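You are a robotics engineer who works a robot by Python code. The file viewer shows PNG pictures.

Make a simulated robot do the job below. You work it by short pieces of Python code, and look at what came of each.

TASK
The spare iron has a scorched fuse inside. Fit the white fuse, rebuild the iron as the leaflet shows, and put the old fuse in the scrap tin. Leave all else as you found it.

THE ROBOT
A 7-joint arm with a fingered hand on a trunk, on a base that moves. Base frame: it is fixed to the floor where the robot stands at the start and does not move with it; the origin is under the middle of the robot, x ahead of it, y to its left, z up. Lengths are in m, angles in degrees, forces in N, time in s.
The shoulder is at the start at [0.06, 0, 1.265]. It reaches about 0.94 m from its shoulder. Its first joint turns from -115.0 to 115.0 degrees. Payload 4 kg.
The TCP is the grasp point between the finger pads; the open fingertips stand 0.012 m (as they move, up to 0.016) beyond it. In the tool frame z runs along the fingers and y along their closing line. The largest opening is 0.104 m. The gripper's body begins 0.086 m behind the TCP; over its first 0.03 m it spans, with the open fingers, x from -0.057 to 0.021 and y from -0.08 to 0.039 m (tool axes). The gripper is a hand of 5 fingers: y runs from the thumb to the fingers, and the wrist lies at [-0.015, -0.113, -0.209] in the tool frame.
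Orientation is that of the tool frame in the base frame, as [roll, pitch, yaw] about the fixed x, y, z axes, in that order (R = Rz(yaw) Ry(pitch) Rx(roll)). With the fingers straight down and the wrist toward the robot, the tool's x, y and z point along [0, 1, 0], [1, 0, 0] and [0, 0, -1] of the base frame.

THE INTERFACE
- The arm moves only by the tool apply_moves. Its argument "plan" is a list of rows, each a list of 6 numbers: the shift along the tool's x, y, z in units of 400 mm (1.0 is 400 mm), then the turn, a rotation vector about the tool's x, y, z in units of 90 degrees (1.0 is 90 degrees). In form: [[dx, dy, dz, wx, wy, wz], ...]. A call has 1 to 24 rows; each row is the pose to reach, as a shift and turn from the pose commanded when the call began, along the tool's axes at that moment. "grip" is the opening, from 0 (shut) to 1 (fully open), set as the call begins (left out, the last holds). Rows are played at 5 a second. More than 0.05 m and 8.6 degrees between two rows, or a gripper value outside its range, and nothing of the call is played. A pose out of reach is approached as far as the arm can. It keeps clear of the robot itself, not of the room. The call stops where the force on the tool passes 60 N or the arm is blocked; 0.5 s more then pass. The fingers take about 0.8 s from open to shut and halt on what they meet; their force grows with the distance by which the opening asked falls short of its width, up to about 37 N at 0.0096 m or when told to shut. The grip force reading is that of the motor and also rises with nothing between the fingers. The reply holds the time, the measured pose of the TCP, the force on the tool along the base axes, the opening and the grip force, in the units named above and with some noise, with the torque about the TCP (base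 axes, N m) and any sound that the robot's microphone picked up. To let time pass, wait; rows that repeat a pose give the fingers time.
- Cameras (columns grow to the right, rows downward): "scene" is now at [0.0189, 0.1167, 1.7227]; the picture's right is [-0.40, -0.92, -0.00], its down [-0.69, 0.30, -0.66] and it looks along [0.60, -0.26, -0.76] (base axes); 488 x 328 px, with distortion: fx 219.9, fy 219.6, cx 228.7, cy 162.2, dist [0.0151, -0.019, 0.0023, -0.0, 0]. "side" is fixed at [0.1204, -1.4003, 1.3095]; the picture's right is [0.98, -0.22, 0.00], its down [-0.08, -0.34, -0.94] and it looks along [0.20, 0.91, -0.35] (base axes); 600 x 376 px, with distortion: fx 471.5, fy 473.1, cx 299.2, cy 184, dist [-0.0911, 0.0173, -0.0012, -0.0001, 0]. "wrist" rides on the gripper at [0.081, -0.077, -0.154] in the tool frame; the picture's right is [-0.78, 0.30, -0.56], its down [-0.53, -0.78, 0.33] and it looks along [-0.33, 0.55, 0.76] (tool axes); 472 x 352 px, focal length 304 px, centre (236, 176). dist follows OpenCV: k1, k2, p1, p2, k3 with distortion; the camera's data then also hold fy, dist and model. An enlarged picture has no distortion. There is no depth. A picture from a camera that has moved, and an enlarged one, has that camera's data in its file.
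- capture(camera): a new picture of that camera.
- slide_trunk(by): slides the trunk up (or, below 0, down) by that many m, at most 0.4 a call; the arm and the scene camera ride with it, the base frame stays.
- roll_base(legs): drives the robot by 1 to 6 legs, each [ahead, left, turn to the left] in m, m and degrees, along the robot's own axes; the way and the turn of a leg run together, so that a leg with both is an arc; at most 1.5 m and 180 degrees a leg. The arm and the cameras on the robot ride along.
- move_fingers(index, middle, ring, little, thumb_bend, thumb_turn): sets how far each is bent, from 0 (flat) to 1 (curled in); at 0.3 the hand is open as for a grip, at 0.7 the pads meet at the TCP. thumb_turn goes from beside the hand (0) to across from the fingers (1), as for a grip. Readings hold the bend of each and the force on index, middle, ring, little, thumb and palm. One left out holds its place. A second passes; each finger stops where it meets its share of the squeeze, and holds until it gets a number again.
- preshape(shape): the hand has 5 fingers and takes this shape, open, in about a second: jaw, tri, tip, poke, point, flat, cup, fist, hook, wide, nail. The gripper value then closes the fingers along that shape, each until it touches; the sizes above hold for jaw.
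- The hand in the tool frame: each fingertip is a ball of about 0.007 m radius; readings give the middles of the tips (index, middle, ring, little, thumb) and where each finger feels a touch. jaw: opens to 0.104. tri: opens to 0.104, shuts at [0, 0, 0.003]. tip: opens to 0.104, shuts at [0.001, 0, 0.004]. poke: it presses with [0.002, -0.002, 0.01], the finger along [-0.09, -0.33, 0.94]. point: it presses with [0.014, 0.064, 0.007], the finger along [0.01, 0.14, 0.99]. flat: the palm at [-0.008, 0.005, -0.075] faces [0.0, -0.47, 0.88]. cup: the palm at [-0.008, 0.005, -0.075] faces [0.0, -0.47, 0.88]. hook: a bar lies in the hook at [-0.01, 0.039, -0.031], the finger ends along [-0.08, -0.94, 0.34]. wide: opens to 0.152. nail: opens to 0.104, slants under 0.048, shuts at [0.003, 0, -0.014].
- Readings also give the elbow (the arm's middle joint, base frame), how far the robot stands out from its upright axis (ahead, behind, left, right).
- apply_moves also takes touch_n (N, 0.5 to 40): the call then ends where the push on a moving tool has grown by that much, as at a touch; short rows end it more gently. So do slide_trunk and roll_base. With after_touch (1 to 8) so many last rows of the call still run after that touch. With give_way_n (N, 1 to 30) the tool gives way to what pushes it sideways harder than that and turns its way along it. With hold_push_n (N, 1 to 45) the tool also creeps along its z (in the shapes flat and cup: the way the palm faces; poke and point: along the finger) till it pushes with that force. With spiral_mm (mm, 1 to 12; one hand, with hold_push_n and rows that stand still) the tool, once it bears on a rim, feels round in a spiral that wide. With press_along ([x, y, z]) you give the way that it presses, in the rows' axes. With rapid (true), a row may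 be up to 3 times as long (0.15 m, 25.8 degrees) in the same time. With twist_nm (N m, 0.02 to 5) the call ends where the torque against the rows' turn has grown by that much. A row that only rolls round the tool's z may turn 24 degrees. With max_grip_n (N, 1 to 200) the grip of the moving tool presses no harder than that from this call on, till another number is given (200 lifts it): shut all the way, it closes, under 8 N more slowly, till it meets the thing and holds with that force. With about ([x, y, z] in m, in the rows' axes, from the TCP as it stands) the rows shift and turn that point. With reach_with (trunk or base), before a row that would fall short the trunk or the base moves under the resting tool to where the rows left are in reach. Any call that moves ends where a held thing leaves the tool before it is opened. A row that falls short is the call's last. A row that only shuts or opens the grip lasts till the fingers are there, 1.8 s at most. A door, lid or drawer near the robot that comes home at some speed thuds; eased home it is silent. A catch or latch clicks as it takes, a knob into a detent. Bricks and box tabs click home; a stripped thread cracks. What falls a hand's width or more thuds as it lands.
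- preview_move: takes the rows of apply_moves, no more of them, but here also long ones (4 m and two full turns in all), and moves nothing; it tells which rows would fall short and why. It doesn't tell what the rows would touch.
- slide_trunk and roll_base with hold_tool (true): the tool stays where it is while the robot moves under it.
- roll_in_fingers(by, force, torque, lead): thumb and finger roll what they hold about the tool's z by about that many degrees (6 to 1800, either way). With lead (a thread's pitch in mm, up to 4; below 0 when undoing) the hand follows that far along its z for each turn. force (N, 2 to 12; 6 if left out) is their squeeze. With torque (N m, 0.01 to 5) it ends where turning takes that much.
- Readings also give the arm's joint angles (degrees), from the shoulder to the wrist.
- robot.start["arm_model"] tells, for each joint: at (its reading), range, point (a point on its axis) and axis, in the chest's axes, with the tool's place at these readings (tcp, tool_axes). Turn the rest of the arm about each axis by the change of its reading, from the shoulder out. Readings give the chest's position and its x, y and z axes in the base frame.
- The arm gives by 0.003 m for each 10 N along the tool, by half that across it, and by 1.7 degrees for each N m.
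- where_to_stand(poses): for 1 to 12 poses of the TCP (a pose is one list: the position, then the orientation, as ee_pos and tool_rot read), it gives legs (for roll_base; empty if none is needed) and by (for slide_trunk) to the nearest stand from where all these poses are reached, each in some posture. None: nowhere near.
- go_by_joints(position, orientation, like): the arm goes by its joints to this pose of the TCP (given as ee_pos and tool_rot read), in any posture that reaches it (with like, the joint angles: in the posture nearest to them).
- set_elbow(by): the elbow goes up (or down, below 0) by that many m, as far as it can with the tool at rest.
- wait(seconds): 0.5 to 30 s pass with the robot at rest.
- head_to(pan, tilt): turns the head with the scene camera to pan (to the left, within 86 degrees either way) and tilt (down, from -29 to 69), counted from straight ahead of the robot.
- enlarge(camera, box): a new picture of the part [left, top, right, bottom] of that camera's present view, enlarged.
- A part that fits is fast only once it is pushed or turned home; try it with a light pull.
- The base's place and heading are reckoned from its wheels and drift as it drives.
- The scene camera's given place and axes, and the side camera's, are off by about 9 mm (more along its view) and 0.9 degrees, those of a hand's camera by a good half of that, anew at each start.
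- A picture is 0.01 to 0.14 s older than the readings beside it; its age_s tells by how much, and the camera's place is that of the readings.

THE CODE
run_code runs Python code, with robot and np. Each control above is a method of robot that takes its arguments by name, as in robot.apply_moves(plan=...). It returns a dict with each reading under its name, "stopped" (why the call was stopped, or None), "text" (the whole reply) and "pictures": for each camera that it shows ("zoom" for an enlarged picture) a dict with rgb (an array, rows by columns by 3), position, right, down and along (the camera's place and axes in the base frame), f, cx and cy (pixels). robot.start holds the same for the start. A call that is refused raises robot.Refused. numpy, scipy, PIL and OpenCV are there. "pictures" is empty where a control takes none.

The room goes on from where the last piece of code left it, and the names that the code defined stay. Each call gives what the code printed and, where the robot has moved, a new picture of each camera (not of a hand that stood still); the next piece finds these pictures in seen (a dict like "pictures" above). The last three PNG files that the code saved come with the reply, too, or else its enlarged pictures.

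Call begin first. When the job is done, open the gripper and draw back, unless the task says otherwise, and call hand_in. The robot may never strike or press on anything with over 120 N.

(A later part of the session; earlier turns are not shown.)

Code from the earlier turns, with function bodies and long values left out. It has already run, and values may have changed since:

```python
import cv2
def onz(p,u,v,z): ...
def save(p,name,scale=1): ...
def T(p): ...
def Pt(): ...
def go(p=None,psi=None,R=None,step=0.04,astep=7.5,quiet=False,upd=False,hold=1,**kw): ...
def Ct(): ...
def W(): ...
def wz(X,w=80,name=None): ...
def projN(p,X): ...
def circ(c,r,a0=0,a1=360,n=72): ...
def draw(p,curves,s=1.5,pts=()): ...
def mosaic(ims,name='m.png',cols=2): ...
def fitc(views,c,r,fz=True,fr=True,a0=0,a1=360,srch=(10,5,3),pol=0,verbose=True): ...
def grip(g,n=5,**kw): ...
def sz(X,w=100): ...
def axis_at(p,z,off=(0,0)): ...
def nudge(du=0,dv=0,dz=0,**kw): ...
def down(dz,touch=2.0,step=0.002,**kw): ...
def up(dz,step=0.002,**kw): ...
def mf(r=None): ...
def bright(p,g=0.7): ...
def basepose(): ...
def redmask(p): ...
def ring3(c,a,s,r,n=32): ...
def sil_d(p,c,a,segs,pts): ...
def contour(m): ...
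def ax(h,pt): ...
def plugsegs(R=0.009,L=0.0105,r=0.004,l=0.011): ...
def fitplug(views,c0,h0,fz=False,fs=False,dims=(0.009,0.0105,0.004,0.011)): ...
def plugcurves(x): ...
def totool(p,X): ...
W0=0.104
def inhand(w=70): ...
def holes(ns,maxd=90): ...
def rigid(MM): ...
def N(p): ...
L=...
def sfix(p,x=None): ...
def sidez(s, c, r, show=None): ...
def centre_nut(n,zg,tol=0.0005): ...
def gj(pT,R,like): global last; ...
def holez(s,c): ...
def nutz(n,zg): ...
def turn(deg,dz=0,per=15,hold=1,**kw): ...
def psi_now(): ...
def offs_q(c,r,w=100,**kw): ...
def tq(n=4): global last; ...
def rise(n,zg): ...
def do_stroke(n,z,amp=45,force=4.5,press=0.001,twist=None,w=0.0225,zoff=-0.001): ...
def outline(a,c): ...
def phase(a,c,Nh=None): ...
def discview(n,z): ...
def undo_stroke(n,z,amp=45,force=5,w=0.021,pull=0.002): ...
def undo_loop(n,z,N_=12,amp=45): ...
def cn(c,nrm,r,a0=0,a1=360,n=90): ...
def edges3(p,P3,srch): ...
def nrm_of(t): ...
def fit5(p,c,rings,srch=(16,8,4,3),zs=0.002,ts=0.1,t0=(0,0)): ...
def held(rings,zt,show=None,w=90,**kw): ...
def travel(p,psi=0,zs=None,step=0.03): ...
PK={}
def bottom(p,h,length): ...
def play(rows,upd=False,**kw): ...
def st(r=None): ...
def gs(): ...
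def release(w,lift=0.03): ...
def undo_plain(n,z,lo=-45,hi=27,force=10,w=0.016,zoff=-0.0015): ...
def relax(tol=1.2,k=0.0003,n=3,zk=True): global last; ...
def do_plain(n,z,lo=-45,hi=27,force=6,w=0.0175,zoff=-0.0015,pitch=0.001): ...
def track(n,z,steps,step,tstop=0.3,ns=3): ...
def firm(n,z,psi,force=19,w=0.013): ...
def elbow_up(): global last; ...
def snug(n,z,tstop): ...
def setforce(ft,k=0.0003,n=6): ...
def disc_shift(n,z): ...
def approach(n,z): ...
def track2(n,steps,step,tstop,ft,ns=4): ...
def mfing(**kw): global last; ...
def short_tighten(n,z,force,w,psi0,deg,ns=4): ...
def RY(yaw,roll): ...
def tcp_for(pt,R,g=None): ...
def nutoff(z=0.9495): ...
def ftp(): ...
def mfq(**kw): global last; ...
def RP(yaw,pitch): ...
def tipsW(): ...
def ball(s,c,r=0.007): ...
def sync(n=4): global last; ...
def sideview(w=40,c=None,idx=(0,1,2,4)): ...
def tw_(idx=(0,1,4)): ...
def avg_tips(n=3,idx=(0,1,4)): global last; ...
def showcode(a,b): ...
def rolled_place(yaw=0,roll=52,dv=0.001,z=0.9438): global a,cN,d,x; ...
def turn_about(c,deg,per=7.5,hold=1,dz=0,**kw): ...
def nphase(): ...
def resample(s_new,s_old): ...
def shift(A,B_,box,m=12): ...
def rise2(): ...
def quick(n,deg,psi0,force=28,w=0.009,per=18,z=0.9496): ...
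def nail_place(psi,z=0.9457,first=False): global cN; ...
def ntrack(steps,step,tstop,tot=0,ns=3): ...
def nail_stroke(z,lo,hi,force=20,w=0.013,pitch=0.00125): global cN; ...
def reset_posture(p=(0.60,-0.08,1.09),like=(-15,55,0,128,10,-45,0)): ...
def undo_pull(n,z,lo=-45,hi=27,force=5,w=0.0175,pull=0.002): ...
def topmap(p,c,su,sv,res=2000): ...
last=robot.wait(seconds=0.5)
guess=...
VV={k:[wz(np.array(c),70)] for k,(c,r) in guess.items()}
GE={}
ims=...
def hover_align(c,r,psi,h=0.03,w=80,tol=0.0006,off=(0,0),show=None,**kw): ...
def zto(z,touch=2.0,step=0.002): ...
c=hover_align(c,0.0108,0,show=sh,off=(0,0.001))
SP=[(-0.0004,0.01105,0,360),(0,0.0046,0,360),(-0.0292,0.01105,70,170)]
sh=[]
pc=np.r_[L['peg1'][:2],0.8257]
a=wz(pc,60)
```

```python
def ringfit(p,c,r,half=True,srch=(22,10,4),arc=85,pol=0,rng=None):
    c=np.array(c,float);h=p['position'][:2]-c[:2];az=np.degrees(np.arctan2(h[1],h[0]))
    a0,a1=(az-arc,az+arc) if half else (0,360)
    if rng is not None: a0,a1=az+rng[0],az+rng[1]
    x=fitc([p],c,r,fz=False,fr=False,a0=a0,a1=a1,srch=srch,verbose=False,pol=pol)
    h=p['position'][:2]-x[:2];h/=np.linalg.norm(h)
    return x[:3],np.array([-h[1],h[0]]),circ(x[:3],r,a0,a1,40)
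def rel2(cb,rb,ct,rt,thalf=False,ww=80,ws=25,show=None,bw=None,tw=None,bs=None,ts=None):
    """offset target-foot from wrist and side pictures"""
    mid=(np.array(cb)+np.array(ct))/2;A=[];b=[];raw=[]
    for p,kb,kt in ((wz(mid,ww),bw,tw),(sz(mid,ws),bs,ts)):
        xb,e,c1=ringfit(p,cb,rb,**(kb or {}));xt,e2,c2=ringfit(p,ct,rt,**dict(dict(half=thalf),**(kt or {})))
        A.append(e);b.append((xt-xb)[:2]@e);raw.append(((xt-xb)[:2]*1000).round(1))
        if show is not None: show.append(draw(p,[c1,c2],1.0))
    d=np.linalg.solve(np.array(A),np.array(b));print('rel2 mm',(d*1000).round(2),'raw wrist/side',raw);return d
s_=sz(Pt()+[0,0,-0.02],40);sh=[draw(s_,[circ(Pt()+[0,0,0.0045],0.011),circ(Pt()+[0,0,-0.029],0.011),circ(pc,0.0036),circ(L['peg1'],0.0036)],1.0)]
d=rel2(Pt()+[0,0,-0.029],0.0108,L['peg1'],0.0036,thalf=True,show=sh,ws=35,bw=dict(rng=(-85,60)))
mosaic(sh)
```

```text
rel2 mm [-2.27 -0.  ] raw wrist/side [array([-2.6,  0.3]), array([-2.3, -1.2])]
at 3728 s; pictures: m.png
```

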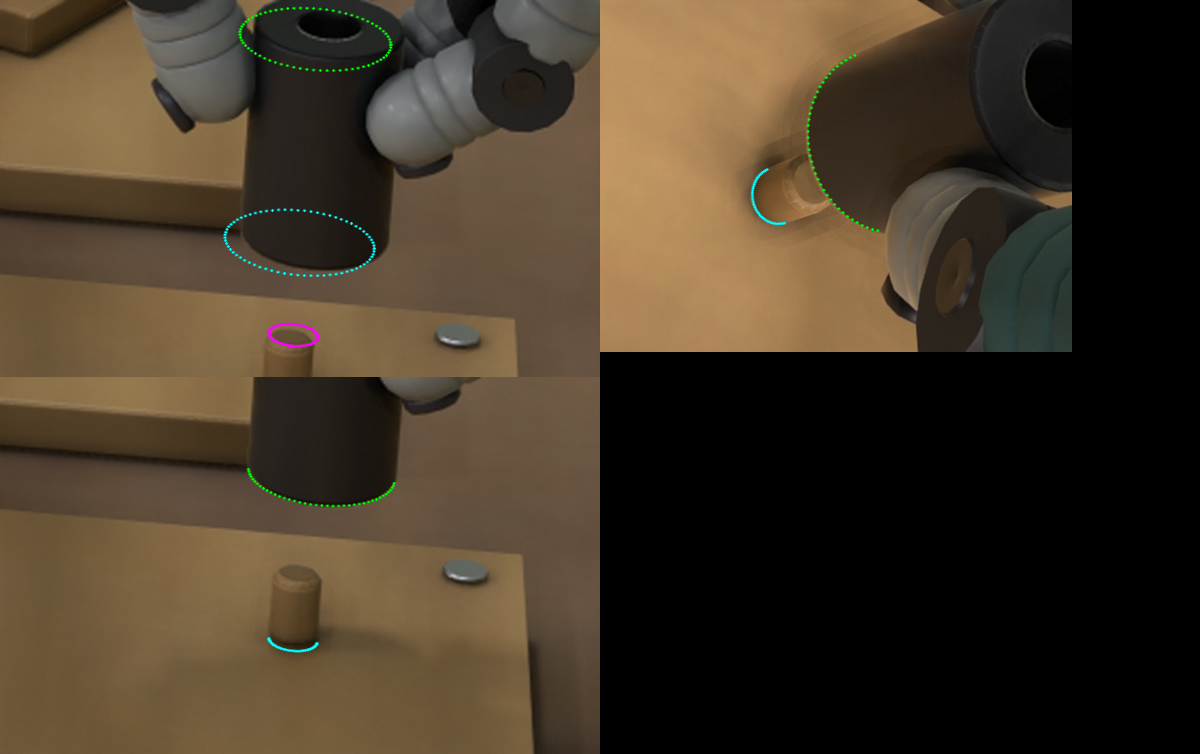

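```python
nudge(d[0],d[1],-0.012,step=0.004,hold=2);sh=[]
d=rel2(np.r_[L['peg1'][:2],Pt()[2]-0.028],0.0108,L['peg1'],0.0036,thalf=True,show=sh,ws=30,bw=dict(rng=(-85,60)))
nudge(d[0],d[1],0,hold=2)
down((Ct()[2]+Pt()[2])/2-0.8395,touch=1.5,step=0.001);last=robot.wait(seconds=0.5);print(mf(),Pt())
sh.append(sz(L['peg1']+[0,0,0.015],40)['rgb']);mosaic(sh)
```

```text
rel2 mm [-0.45 -2.06] raw wrist/side [array([ 0.9, -3.3]), array([-0.3,  1.7])]
t 3732.7 stopped in row 9: the force on the | P [ 0.6815 -0.2885  0.8536] rv [-0.  -0.1 -0.1] F [ 0.3  0.7 -0.2] w 0.0176 ff [1.3, 2.4, 0.0, 0.0, 3.4, 0.0] []
[-0.48  0.25 -0.04] [ 0.6828 -0.2891  0.855 ]
at 3733 s; pictures: scene, wrist, side, m.png
```

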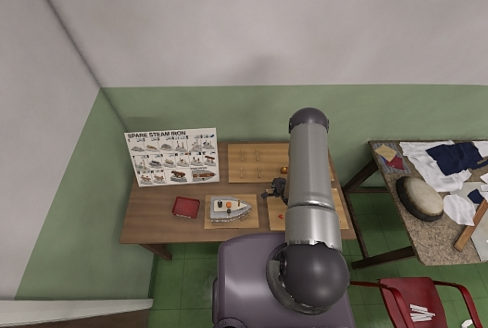

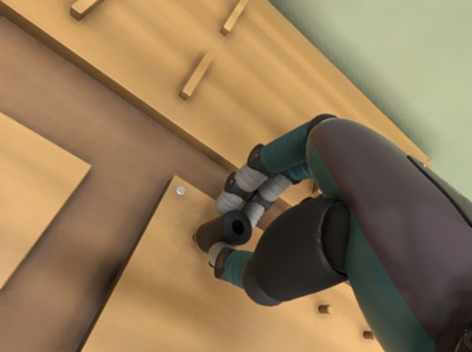

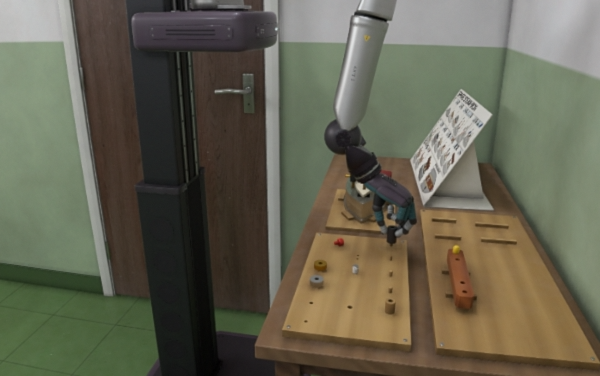

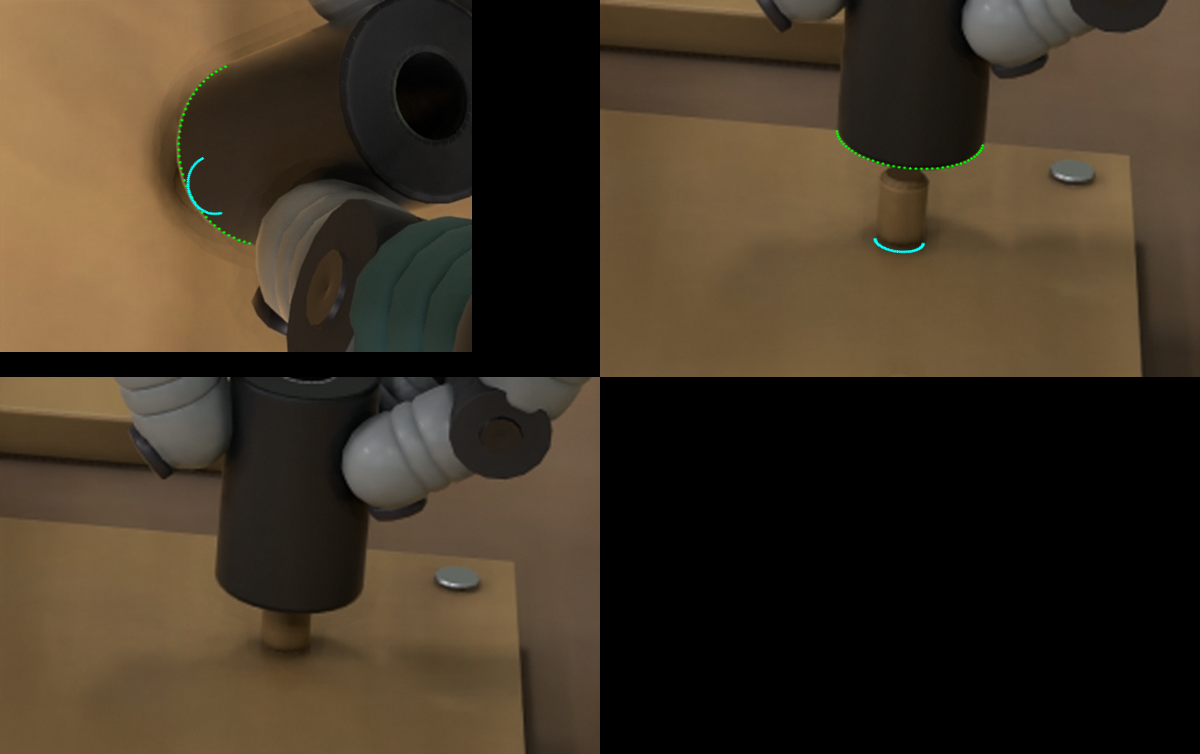

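```python
up(0.003,step=0.001);nudge(0.0002,0.0022,0,hold=2)
down((Ct()[2]+Pt()[2])/2-0.8405,touch=1.5,step=0.001);last=robot.wait(seconds=0.5);print(mf(),Pt())
sh=[sz(L['peg1']+[0,0,0.015],40)['rgb']]
if Pt()[2]<0.8445:
    release(0.032,0.05);sh.append(sz(L['peg1']+[0,0,0.015],40)['rgb'])
mosaic(sh)
```

```text
t 3737.5 stopped in row 9: the force on the | P [ 0.6825 -0.2855  0.8536] rv [-0.  -0.1 -0.1] F [1.  0.3 0.3] w 0.0174 ff [1.4, 2.1, 0.0, 0.0, 3.2, 0.0] []
[ 0.05  0.32 -0.19] [ 0.6831 -0.2863  0.8553]
at 3738 s; pictures: scene, wrist, side, m.png
```

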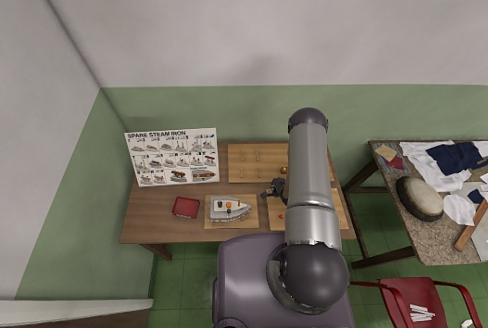

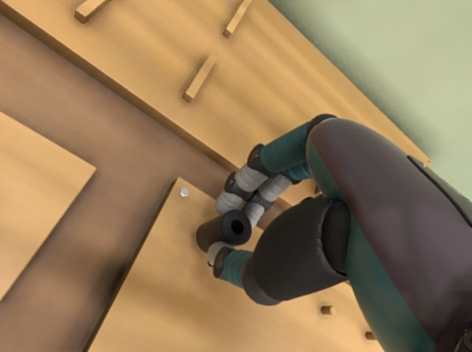

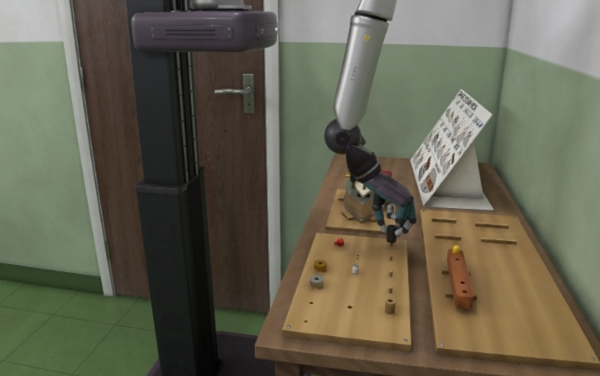

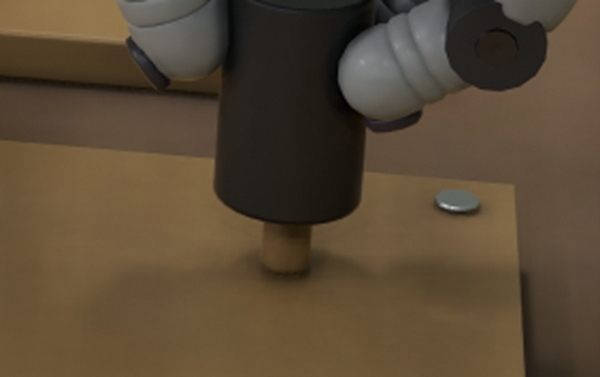

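```python
up(0.002,step=0.001);nudge(0,-0.0013,0,hold=2)
down((Ct()[2]+Pt()[2])/2-0.8405,touch=2.5,step=0.001);last=robot.wait(seconds=0.5);print(mf(),Pt())
sh=[sz(L['peg1']+[0,0,0.015],40)['rgb']]
if Pt()[2]<0.8445:
    release(0.032,0.05);sh.append(sz(L['peg1']+[0,0,0.015],40)['rgb'])
mosaic(sh)
```

```text
t 3741.8 stopped in row 7: the force on the | P [ 0.6831 -0.287   0.854 ] rv [-0.  -0.1 -0.1] F [ 1.  -0.3 -0.3] w 0.0169 ff [2.1, 1.8, 0.0, 0.0, 3.6, 0.0] []
[-0.22 -0.43 -0.46] [ 0.6825 -0.2874  0.8558]
at 3742 s; pictures: scene, wrist, side, m.png
```

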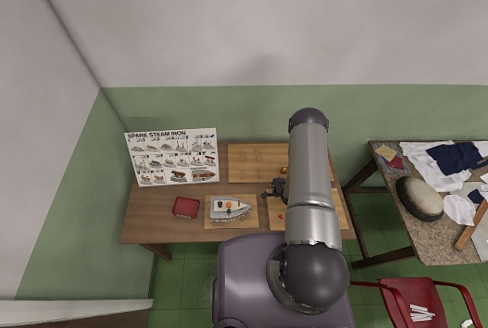

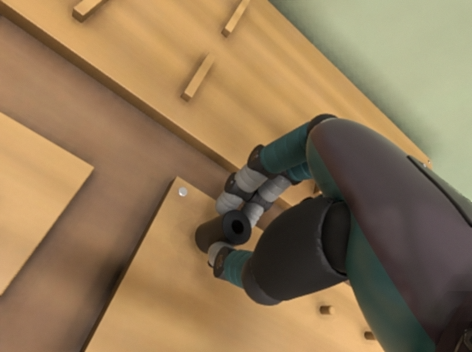

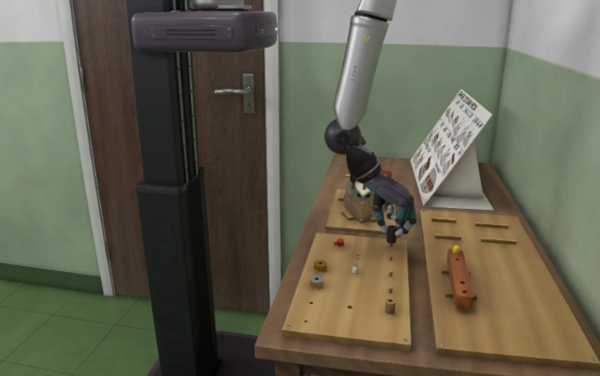

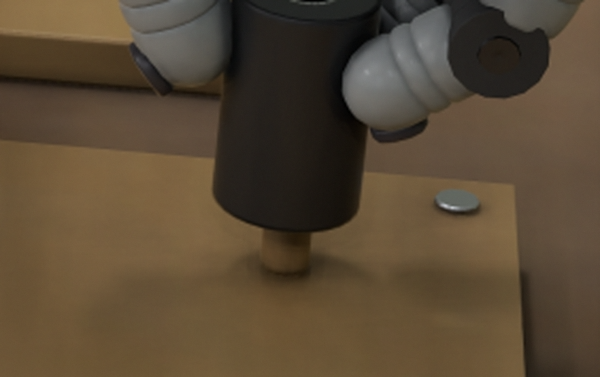

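```python
for k in range(4):
    nudge(0,0,-0.001,hold=3);print(mf(),Pt(),T(last['wrist_torque']).round(3),last['finger forces'][4])
    if mf()[2]>2: break
sh=[sz(L['peg1']+[0,0,0.015],40)['rgb'],wz(Pt()+[0,0,-0.012],100)['rgb']];mosaic(sh)
```

```text
[-0.12 -0.18 -0.4 ] [ 0.683  -0.2864  0.855 ] [-0.035  0.007  0.   ] 3.0
[-0.29 -0.07  0.91] [ 0.6825 -0.286   0.8535] [-0.018 -0.008 -0.01 ] 3.2
[-0.89 -0.41  2.89] [ 0.6825 -0.2859  0.853 ] [ 0.026 -0.011  0.02 ] 3.6
at 3745 s; pictures: scene, wrist, side, m.png
```

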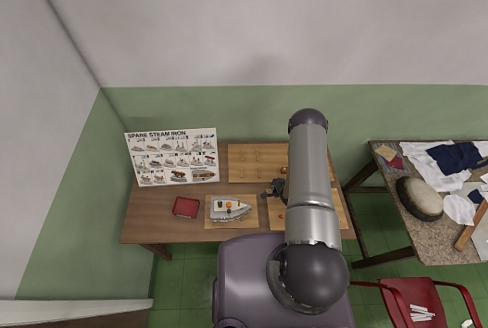

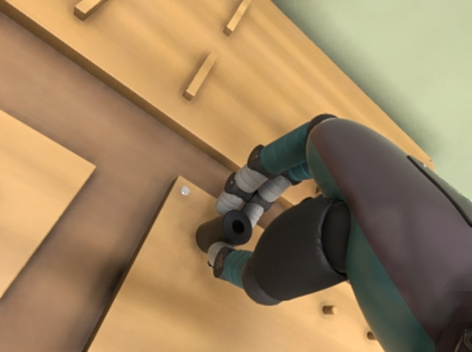

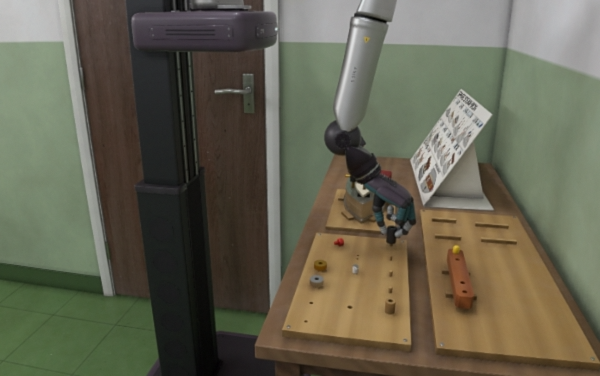

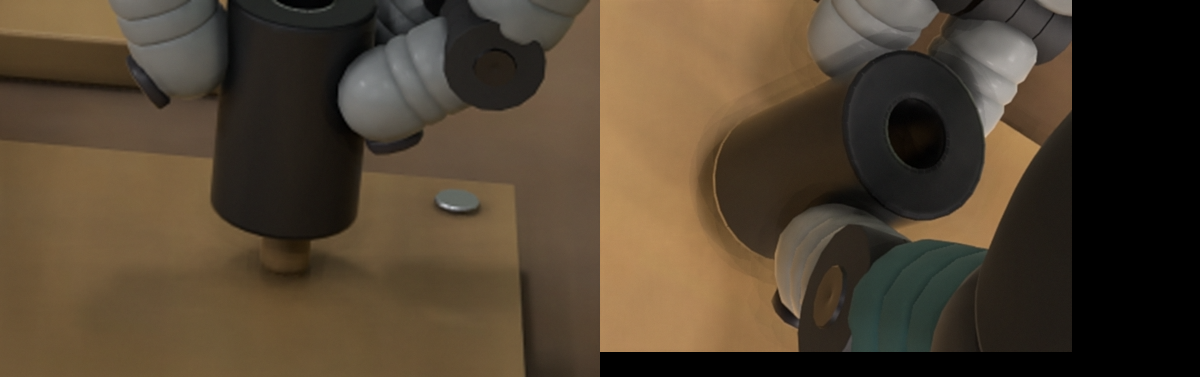

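```python
up(0.028,step=0.003);go(None,45,upd=True,quiet=True,astep=5);last=robot.wait(seconds=0.5);gs()
pc=np.r_[L['peg1'][:2],0.825];sh=[]
d=rel2(Pt()+[0,0,-0.028],0.0108,pc,0.0027,thalf=False,show=sh,ws=35,ww=90,bw=dict(rng=(-85,60)),tw=dict(srch=(14,6,3)),ts=dict(srch=(8,4,3)))
mosaic([cv2.resize(i,None,fx=1.4,fy=1.4) for i in sh])
```

```text
w 0.0167 ff [1.8, 2.0, 0.1, 0.1, 3.6, 0.1] F [-0.38  0.33 -0.28] [[8.2, 14.9, 5.0], [-9.0, 13.4, 2.4], [0.5, -16.1, 2.8]]
rel2 mm [1.48 1.16] raw wrist/side [array([1.3, 1.2]), array([1.5, 1.3])]
at 3751 s; pictures: scene, wrist, side, m.png
```

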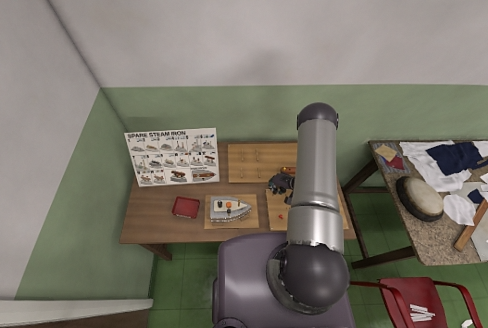

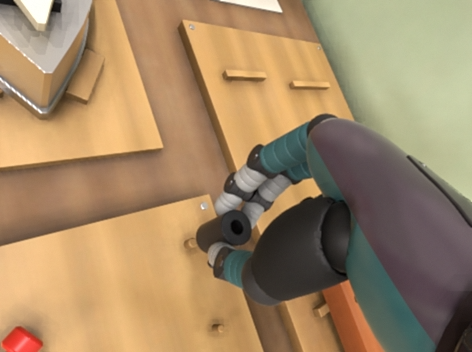

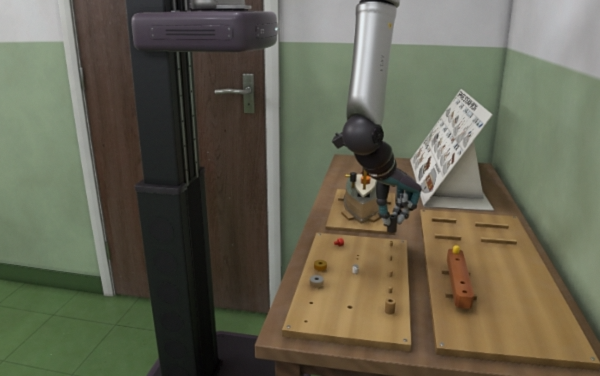

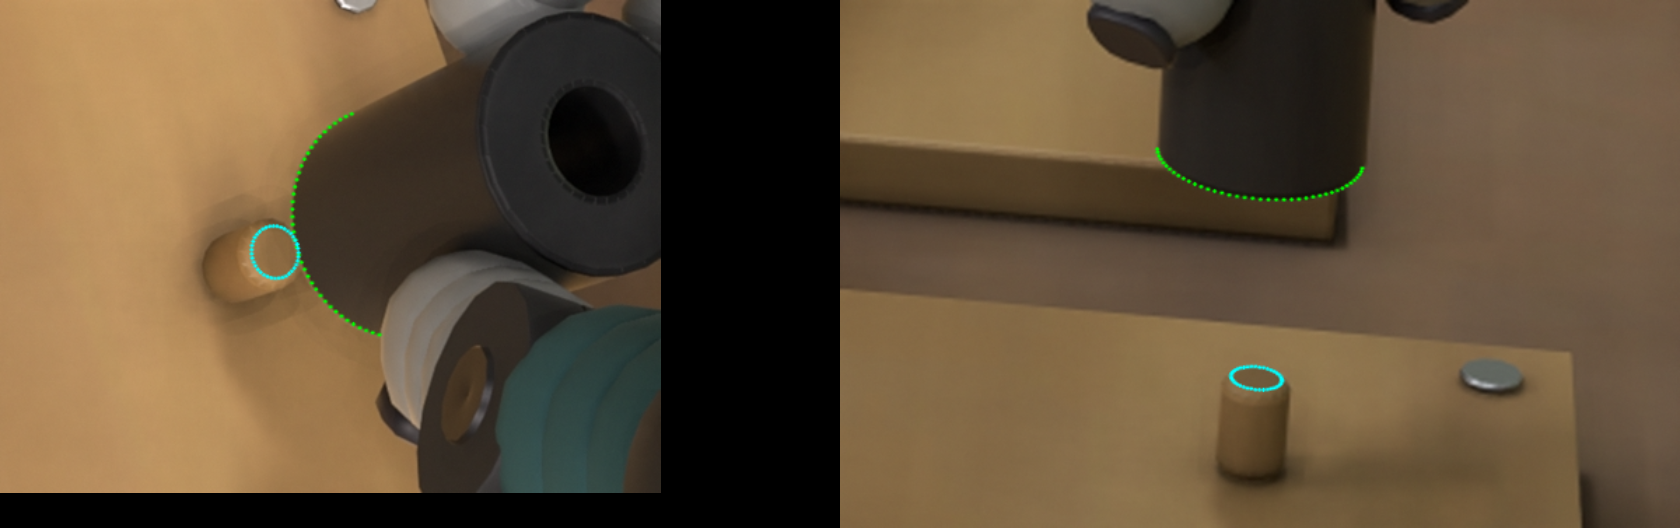

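```python
nudge(d[0],d[1],0,hold=3);sh=[]
d=rel2(Pt()+[0,0,-0.028],0.0108,pc,0.0027,thalf=False,ws=35,ww=90,bw=dict(rng=(-85,60)),tw=dict(srch=(14,6,3)),ts=dict(srch=(8,4,3)))
nudge(d[0]*0.7,d[1]*0.7,-0.022,step=0.003,hold=3)
s_=sz(L['peg1']+[0,0,0.015],40);xb,e,c1=ringfit(s_,Pt()+[0,0,-0.028],0.0108);xt,_,c2=ringfit(s_,L['peg1'],0.0036);print('side du',(xt-xb)[:2]@e*np.sign(e[0])*1000);sh.append(draw(s_,[c1,c2],1.0))
down((Ct()[2]+Pt()[2])/2-0.8405,touch=2.5,step=0.001);last=robot.wait(seconds=0.5);print(mf(),Pt())
sh.append(sz(L['peg1']+[0,0,0.015],40)['rgb'])
if Pt()[2]<0.8445:
    release(0.032,0.05);sh.append(sz(L['peg1']+[0,0,0.015],40)['rgb'])
mosaic(sh)
```

```text
rel2 mm [-0.47 -0.42] raw wrist/side [array([-0. , -0.4]), array([-0.4,  0.5])]
side du 0.5909701725484304
t 3758.8 stopped in row 19: the force on th | P [ 0.6836 -0.2854  0.8433] rv [-0.   0.1 45. ] F [-0.3 -0.4 -0.3] w 0.0152 ff [2.0, 1.9, 0.1, 0.1, 3.3, 0.0] []
[-0.23 -0.17  0.34] [ 0.6835 -0.2855  0.8433]
at 3767 s; pictures: scene, wrist, side, m.png
```

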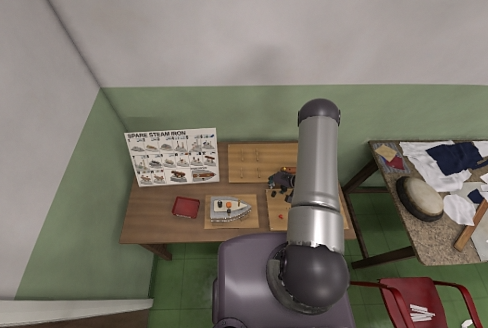

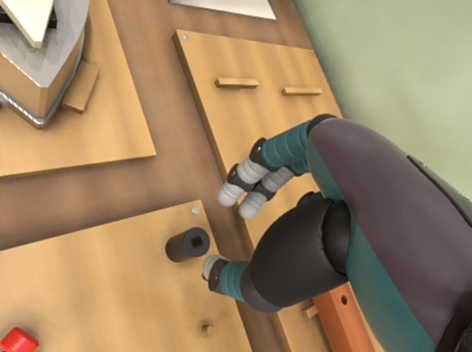

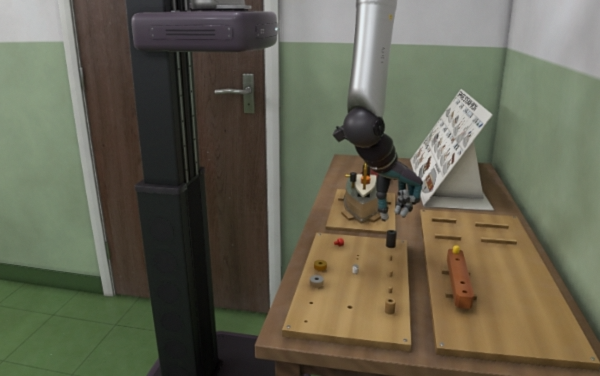

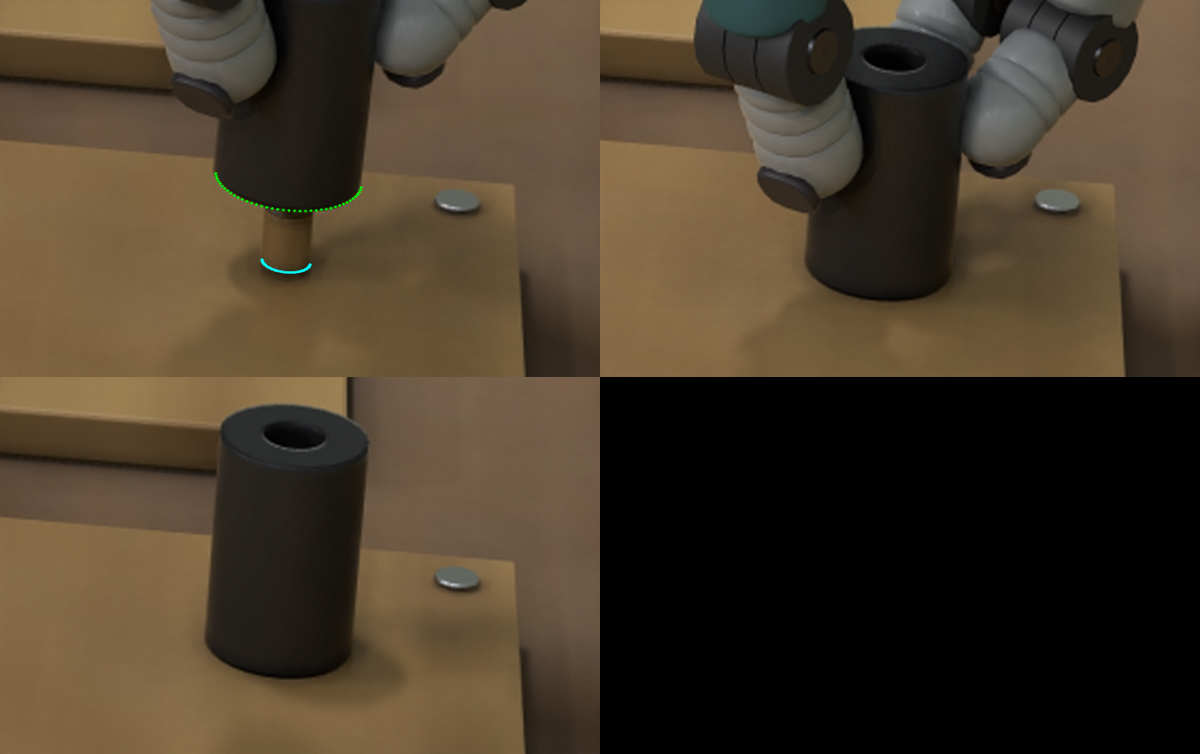

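```python
PK['sp_b']=np.r_[L['peg1'][:2],0.8487]
def pick_spacer(c,psi=0,lift=(0.006,0.02,0.03,0.025),sh=None):
    grip(0.034/W0,n=3,max_grip_n=4)
    c=hover_align(c,0.011,psi,show=sh)
    zto(c[2]+0.015,step=0.003);c=hover_align(c,0.011,psi,off=(0,0.001))
    zto(c[2]-0.006)
    grip(0.022/W0,n=4,max_grip_n=4);grip(0.0135/W0,n=6);gs()
    if last['finger forces'][4]<1.2: print('no grip');return False
    for dz in lift:
        r=up(dz,step=0.002,touch_n=3)
        if r['stopped']: st();return False
    gs();return True
c=np.r_[L['steel'][:2],0.9105];sh=[]
up(0.05,step=0.02);travel((c[0],c[1],0.965),0,zs=1.0);elbow_up()
if pick_spacer(c,sh=sh):
    pc=np.r_[L['peg4'][:2],0.825]
    travel((pc[0],pc[1],0.882),45,zs=0.995,step=0.025);last=robot.wait(seconds=0.5);gs();print(last['joint angles'])
    d=rel2(Pt()+[0,0,-0.029],0.0108,pc,0.0027,thalf=False,show=sh,ws=35,ww=90,bw=dict(rng=(-85,60)),tw=dict(srch=(14,6,3)),ts=dict(srch=(8,4,3)))
mosaic(sh)
```

```text
elbow [-34.4, 72.3, 4.1, 118.2, 32.9, -47.9, 4.0] [ 0.56 -0.01  1.52] 
align res mm [-0.06 -0.14] target [ 0.6117 -0.0175  0.9105]
t 3780.9  | P [ 0.611  -0.0178  0.9253] rv [-0.1  0.1 -0.1] F [-0.1 -0.6  0.9] w 0.0307 ff [0.0, 0.0, 0.1, 0.0, 0.1, 0.0] []
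align res mm [ 0.22 -0.4 ] target [ 0.6118 -0.0181  0.9105]
t 3783.7  | P [ 0.6113 -0.0169  0.9033] rv [ 0.   0.1 -0.1] F [-0.  -0.8  1.5] w 0.0307 ff [0.0, 0.0, 0.0, 0.0, 0.1, 0.1] []
w 0.0187 ff [1.1, 1.1, 0.1, 0.0, 3.2, 0.0] F [-1.01 -0.23  0.11] [[8.8, 14.4, 2.6], [-9.5, 15.0, 3.2], [0.6, -16.5, 2.8]]
w 0.0189 ff [1.4, 1.3, 0.0, 0.0, 2.6, 0.0] F [ 0.17 -0.34 -0.07] [[9.6, 14.8, 3.3], [-8.2, 15.9, 3.0], [-0.9, -16.3, 2.1]]
w 0.017 ff [1.5, 0.8, 0.0, 0.1, 2.1, 0.0] F [ 0.16  0.11 -0.28] [[10.0, 15.7, 4.6], [-8.3, 16.3, 4.4], [0.4, -15.1, 3.8]]
[28.9, 94.4, -28.9, 67.8, -86.2, -62.5, 28.2]
rel2 mm [ 3.06 -3.41] raw wrist/side [array([-1.9, -3.5]), array([3.2, 0.2])]
at 3809 s; pictures: scene, wrist, side, m.png
```

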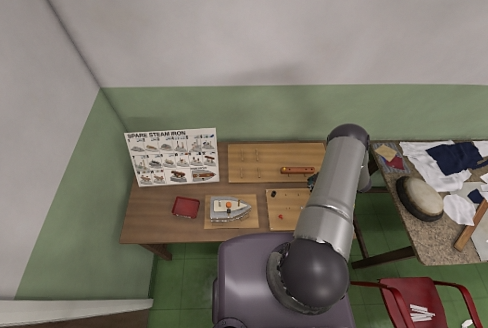

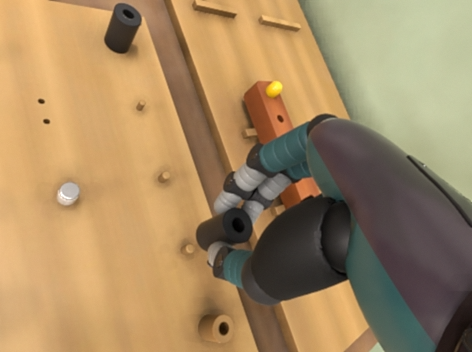

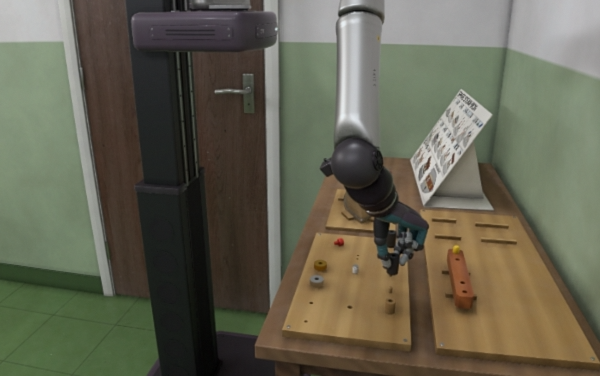

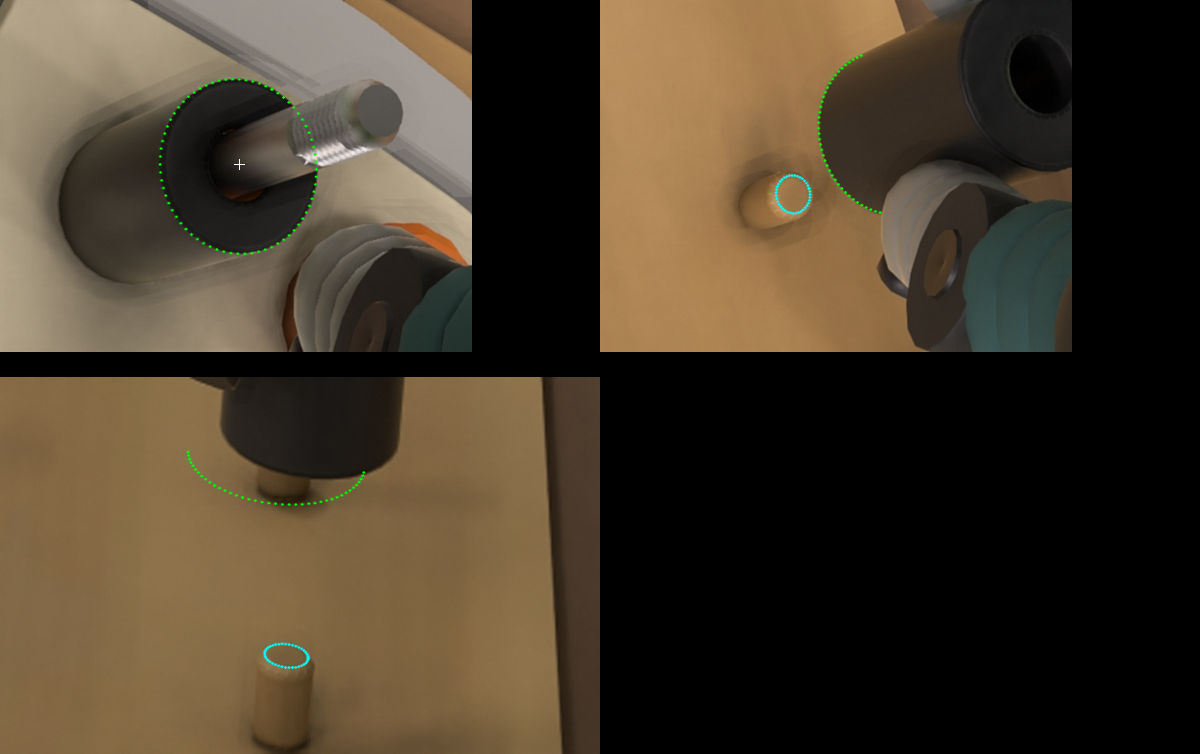

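```python
def coarse(p,c,r,a0,a1,mm=4.5,pol=0):
    im=cv2.GaussianBlur(p['rgb'].astype(np.float32),(0,0),1.3)
    gx=cv2.Sobel(im,cv2.CV_32F,1,0);gy=cv2.Sobel(im,cv2.CV_32F,0,1)
    uv=projN(p,circ(c,r,a0,a1,60));uo=projN(p,circ(c,r+1e-4,a0,a1,60));ut=projN(p,circ(c,r,a0+0.1,a1+0.1,60))-uv
    nn=np.c_[ut[:,1],-ut[:,0]];nn/=np.linalg.norm(nn,axis=1)[:,None];nn*=np.sign(((uo-uv)*nn).sum(1))[:,None]
    m=int(mm*1e-3*p['f']/np.linalg.norm(c-p['position']));S=np.zeros((2*m+1,2*m+1),np.float32)
    pad=m+200;GX=np.pad(gx,((pad,pad),(pad,pad),(0,0)));GY=np.pad(gy,((pad,pad),(pad,pad),(0,0)))
    for (x_,y_),n_ in zip(np.round(uv).astype(int),nn):
        if not(-150<x_<im.shape[1]+150 and -150<y_<im.shape[0]+150): continue
        g=GX[y_+pad-m:y_+pad+m+1,x_+pad-m:x_+pad+m+1]*n_[0]+GY[y_+pad-m:y_+pad+m+1,x_+pad-m:x_+pad+m+1]*n_[1]
        S+=np.sqrt(np.linalg.norm(g,axis=2) if pol==0 else np.maximum(pol*g.sum(2),0))
    j,i=np.unravel_index(S.argmax(),S.shape);u0=projN(p,c)
    return onz(p,u0[0]+i-m,u0[1]+j-m,c[2])
def ringfit(p,c,r,half=True,srch=(4,3),arc=85,pol=0,rng=None,mm=4.5):
    c=np.array(c,float);h=p['position'][:2]-c[:2];az=np.degrees(np.arctan2(h[1],h[0]))
    a0,a1=(az-arc,az+arc) if half else (0,360)
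    if rng is not None: a0,a1=az+rng[0],az+rng[1]
    c=coarse(p,c,r,a0,a1,mm,pol)
    x=fitc([p],c,r,fz=False,fr=False,a0=a0,a1=a1,srch=srch,verbose=False,pol=pol)
    h=p['position'][:2]-x[:2];h/=np.linalg.norm(h)
    return x[:3],np.array([-h[1],h[0]]),circ(x[:3],r,a0,a1,40)
def spacer_on_peg(sh=None):
    return rel2(Pt()+[0,0,-0.028],0.0108,pc,0.0027,thalf=False,show=sh,ws=35,ww=90,bw=dict(rng=(-85,60),pol=1),bs=dict(pol=1),tw=dict(mm=2),ts=dict(mm=2))
sh=[];d=spacer_on_peg(sh);mosaic(sh)
```

```text
rel2 mm [-0.67 -3.92] raw wrist/side [array([-1. , -3.9]), array([-0.7, -4.9])]
at 3809 s; pictures: m.png
```

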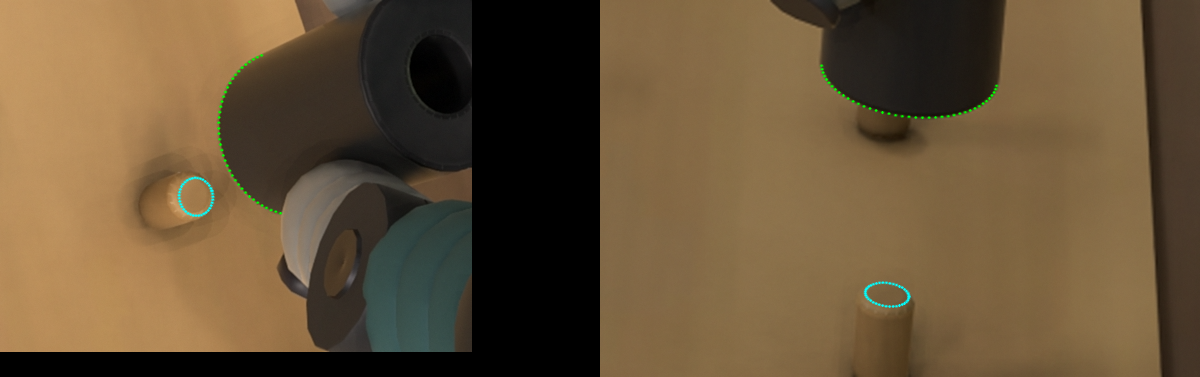

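```python
nudge(d[0],d[1],0,hold=3);d=spacer_on_peg()
nudge(d[0]*0.7,d[1]*0.7,-0.022,step=0.003,hold=3)
down((Ct()[2]+Pt()[2])/2-0.840,touch=2.5,step=0.001);last=robot.wait(seconds=0.5);print(mf(),Pt())
sh=[sz(L['peg4']+[0,0,0.015],40)['rgb']]
if Pt()[2]<0.8455:
    release(0.032,0.05);sh.append(sz(L['peg4']+[0,0,0.015],40)['rgb']);PK['sp_s']=np.r_[L['peg4'][:2],0.8487]
mosaic(sh)
```

```text
rel2 mm [0.03 0.79] raw wrist/side [array([-1.2,  0.8]), array([-0. , -1.1])]
t 3816.8  | P [ 0.6859 -0.476   0.8409] rv [ 0.  -0.1 45. ] F [-0.3  0.2  0.9] w 0.0171 ff [1.4, 1.0, 0.0, 0.0, 2.3, 0.0] []
[-0.47 -0.11  1.63] [ 0.6858 -0.4758  0.8408]
at 3823 s; pictures: scene, wrist, side, m.png
```

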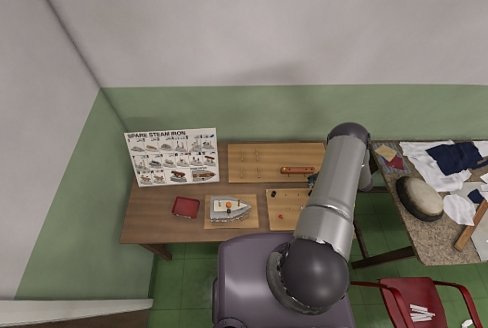

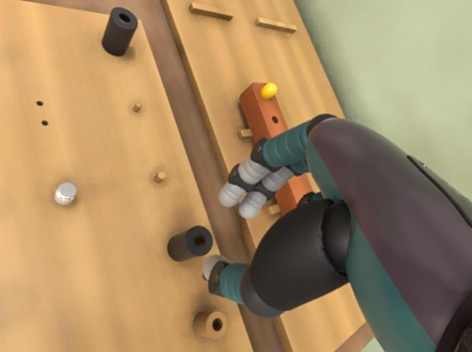

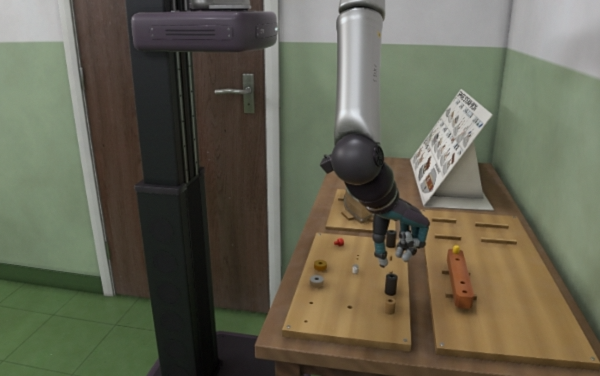

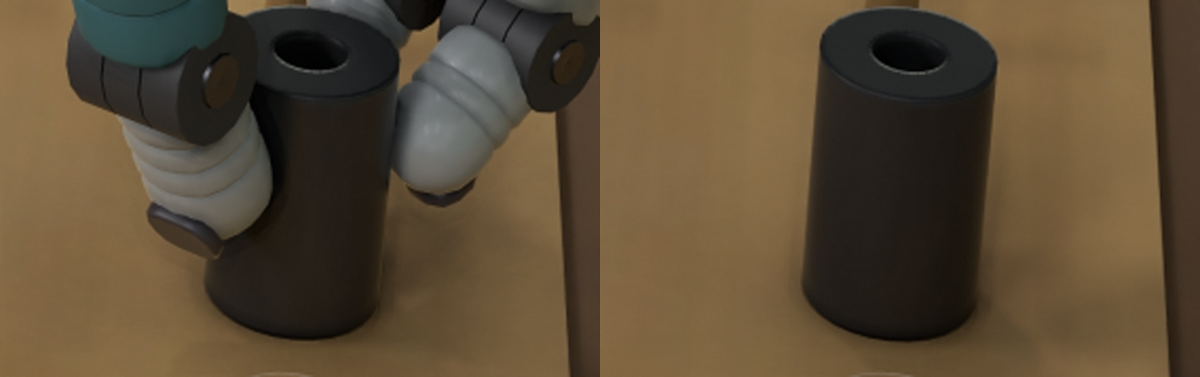

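```python
up(0.06,step=0.02);go((0.66,-0.35,1.02),0,upd=True,quiet=True)
reset_posture((0.62,-0.20,1.09))
go((0.60,-0.08,1.0),0,upd=True,quiet=True)
a=wz((0.578,-0.0576,0.868),70)
s_=sz((0.578,-0.0576,0.872),30)
last=robot.head_to(pan=33,tilt=42)
sc=robot.capture(camera='scene')['pictures']['scene']
save(sc,'sc.png',2);mosaic([a['rgb'],s_['rgb']])
```

```text
t 3831.6  | P [ 0.6191 -0.1993  1.095 ] rv [-0.2 -0.2  0. ] F [-0.1 -0.1 -0.3] w 0.0329 ff [0.0, 0.1, 0.1, 0.0, 0.0, 0.1] []
[-0.7, 46.8, -3.4, 139.6, -4.3, -43.7, 3.0] [ 0.5437 -0.2016  1.652 ]
at 3835 s; pictures: scene, wrist, side, sc.png, m.png
```

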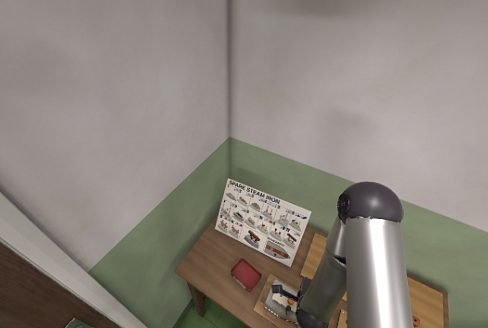

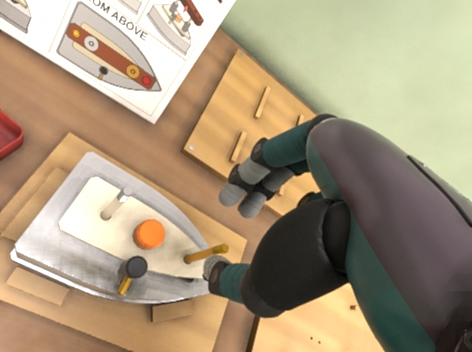

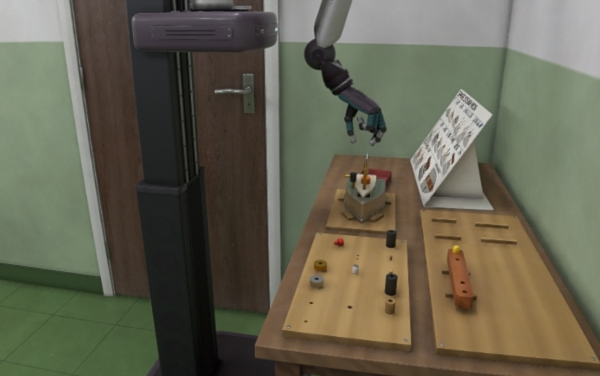

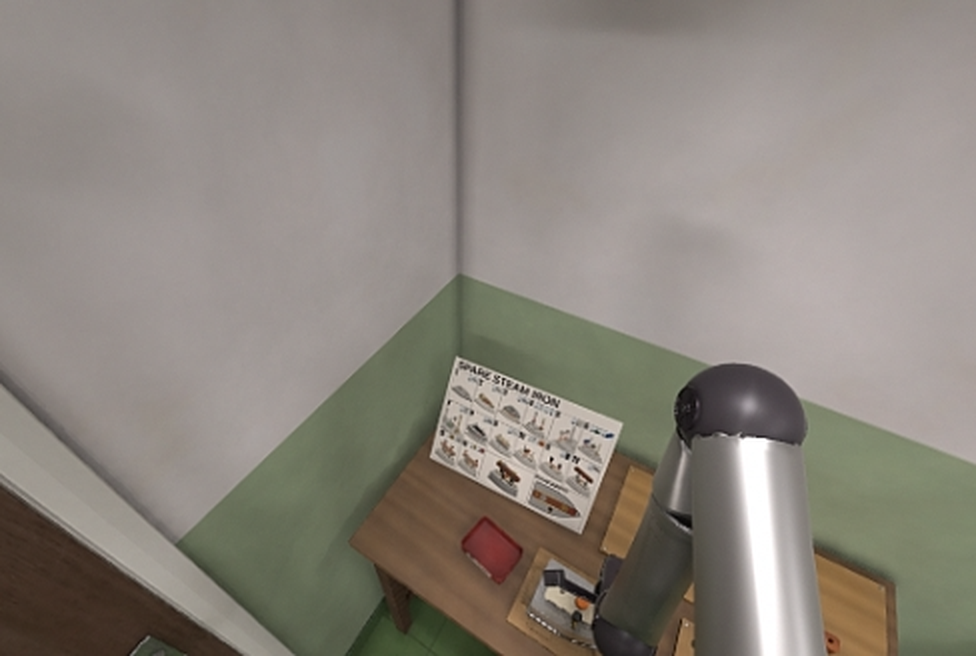

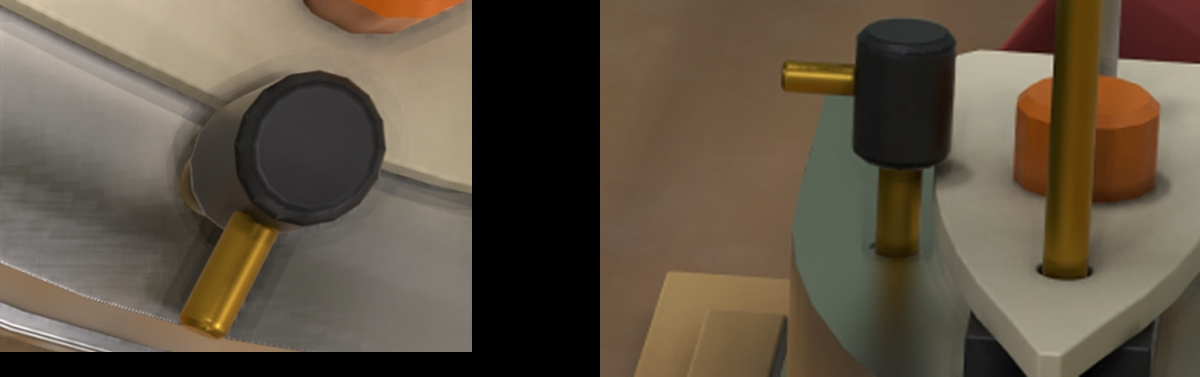

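```python
last=robot.head_to(pan=0,tilt=58)
R=RY(0,55);go((0.62,0.04,1.02),R=R,astep=6,upd=True)
a=W();save(a,'w.png',2)
```

```text
t 3838.9  | P [0.621  0.0383 1.0205] rv [54.7  0.2  0.1] F [-0.5 -0.2 -0.2] w 0.0329 ff [0.0, 0.1, 0.1, 0.0, 0.0, 0.1] []
at 3839 s; pictures: scene, wrist, side, w.png
```

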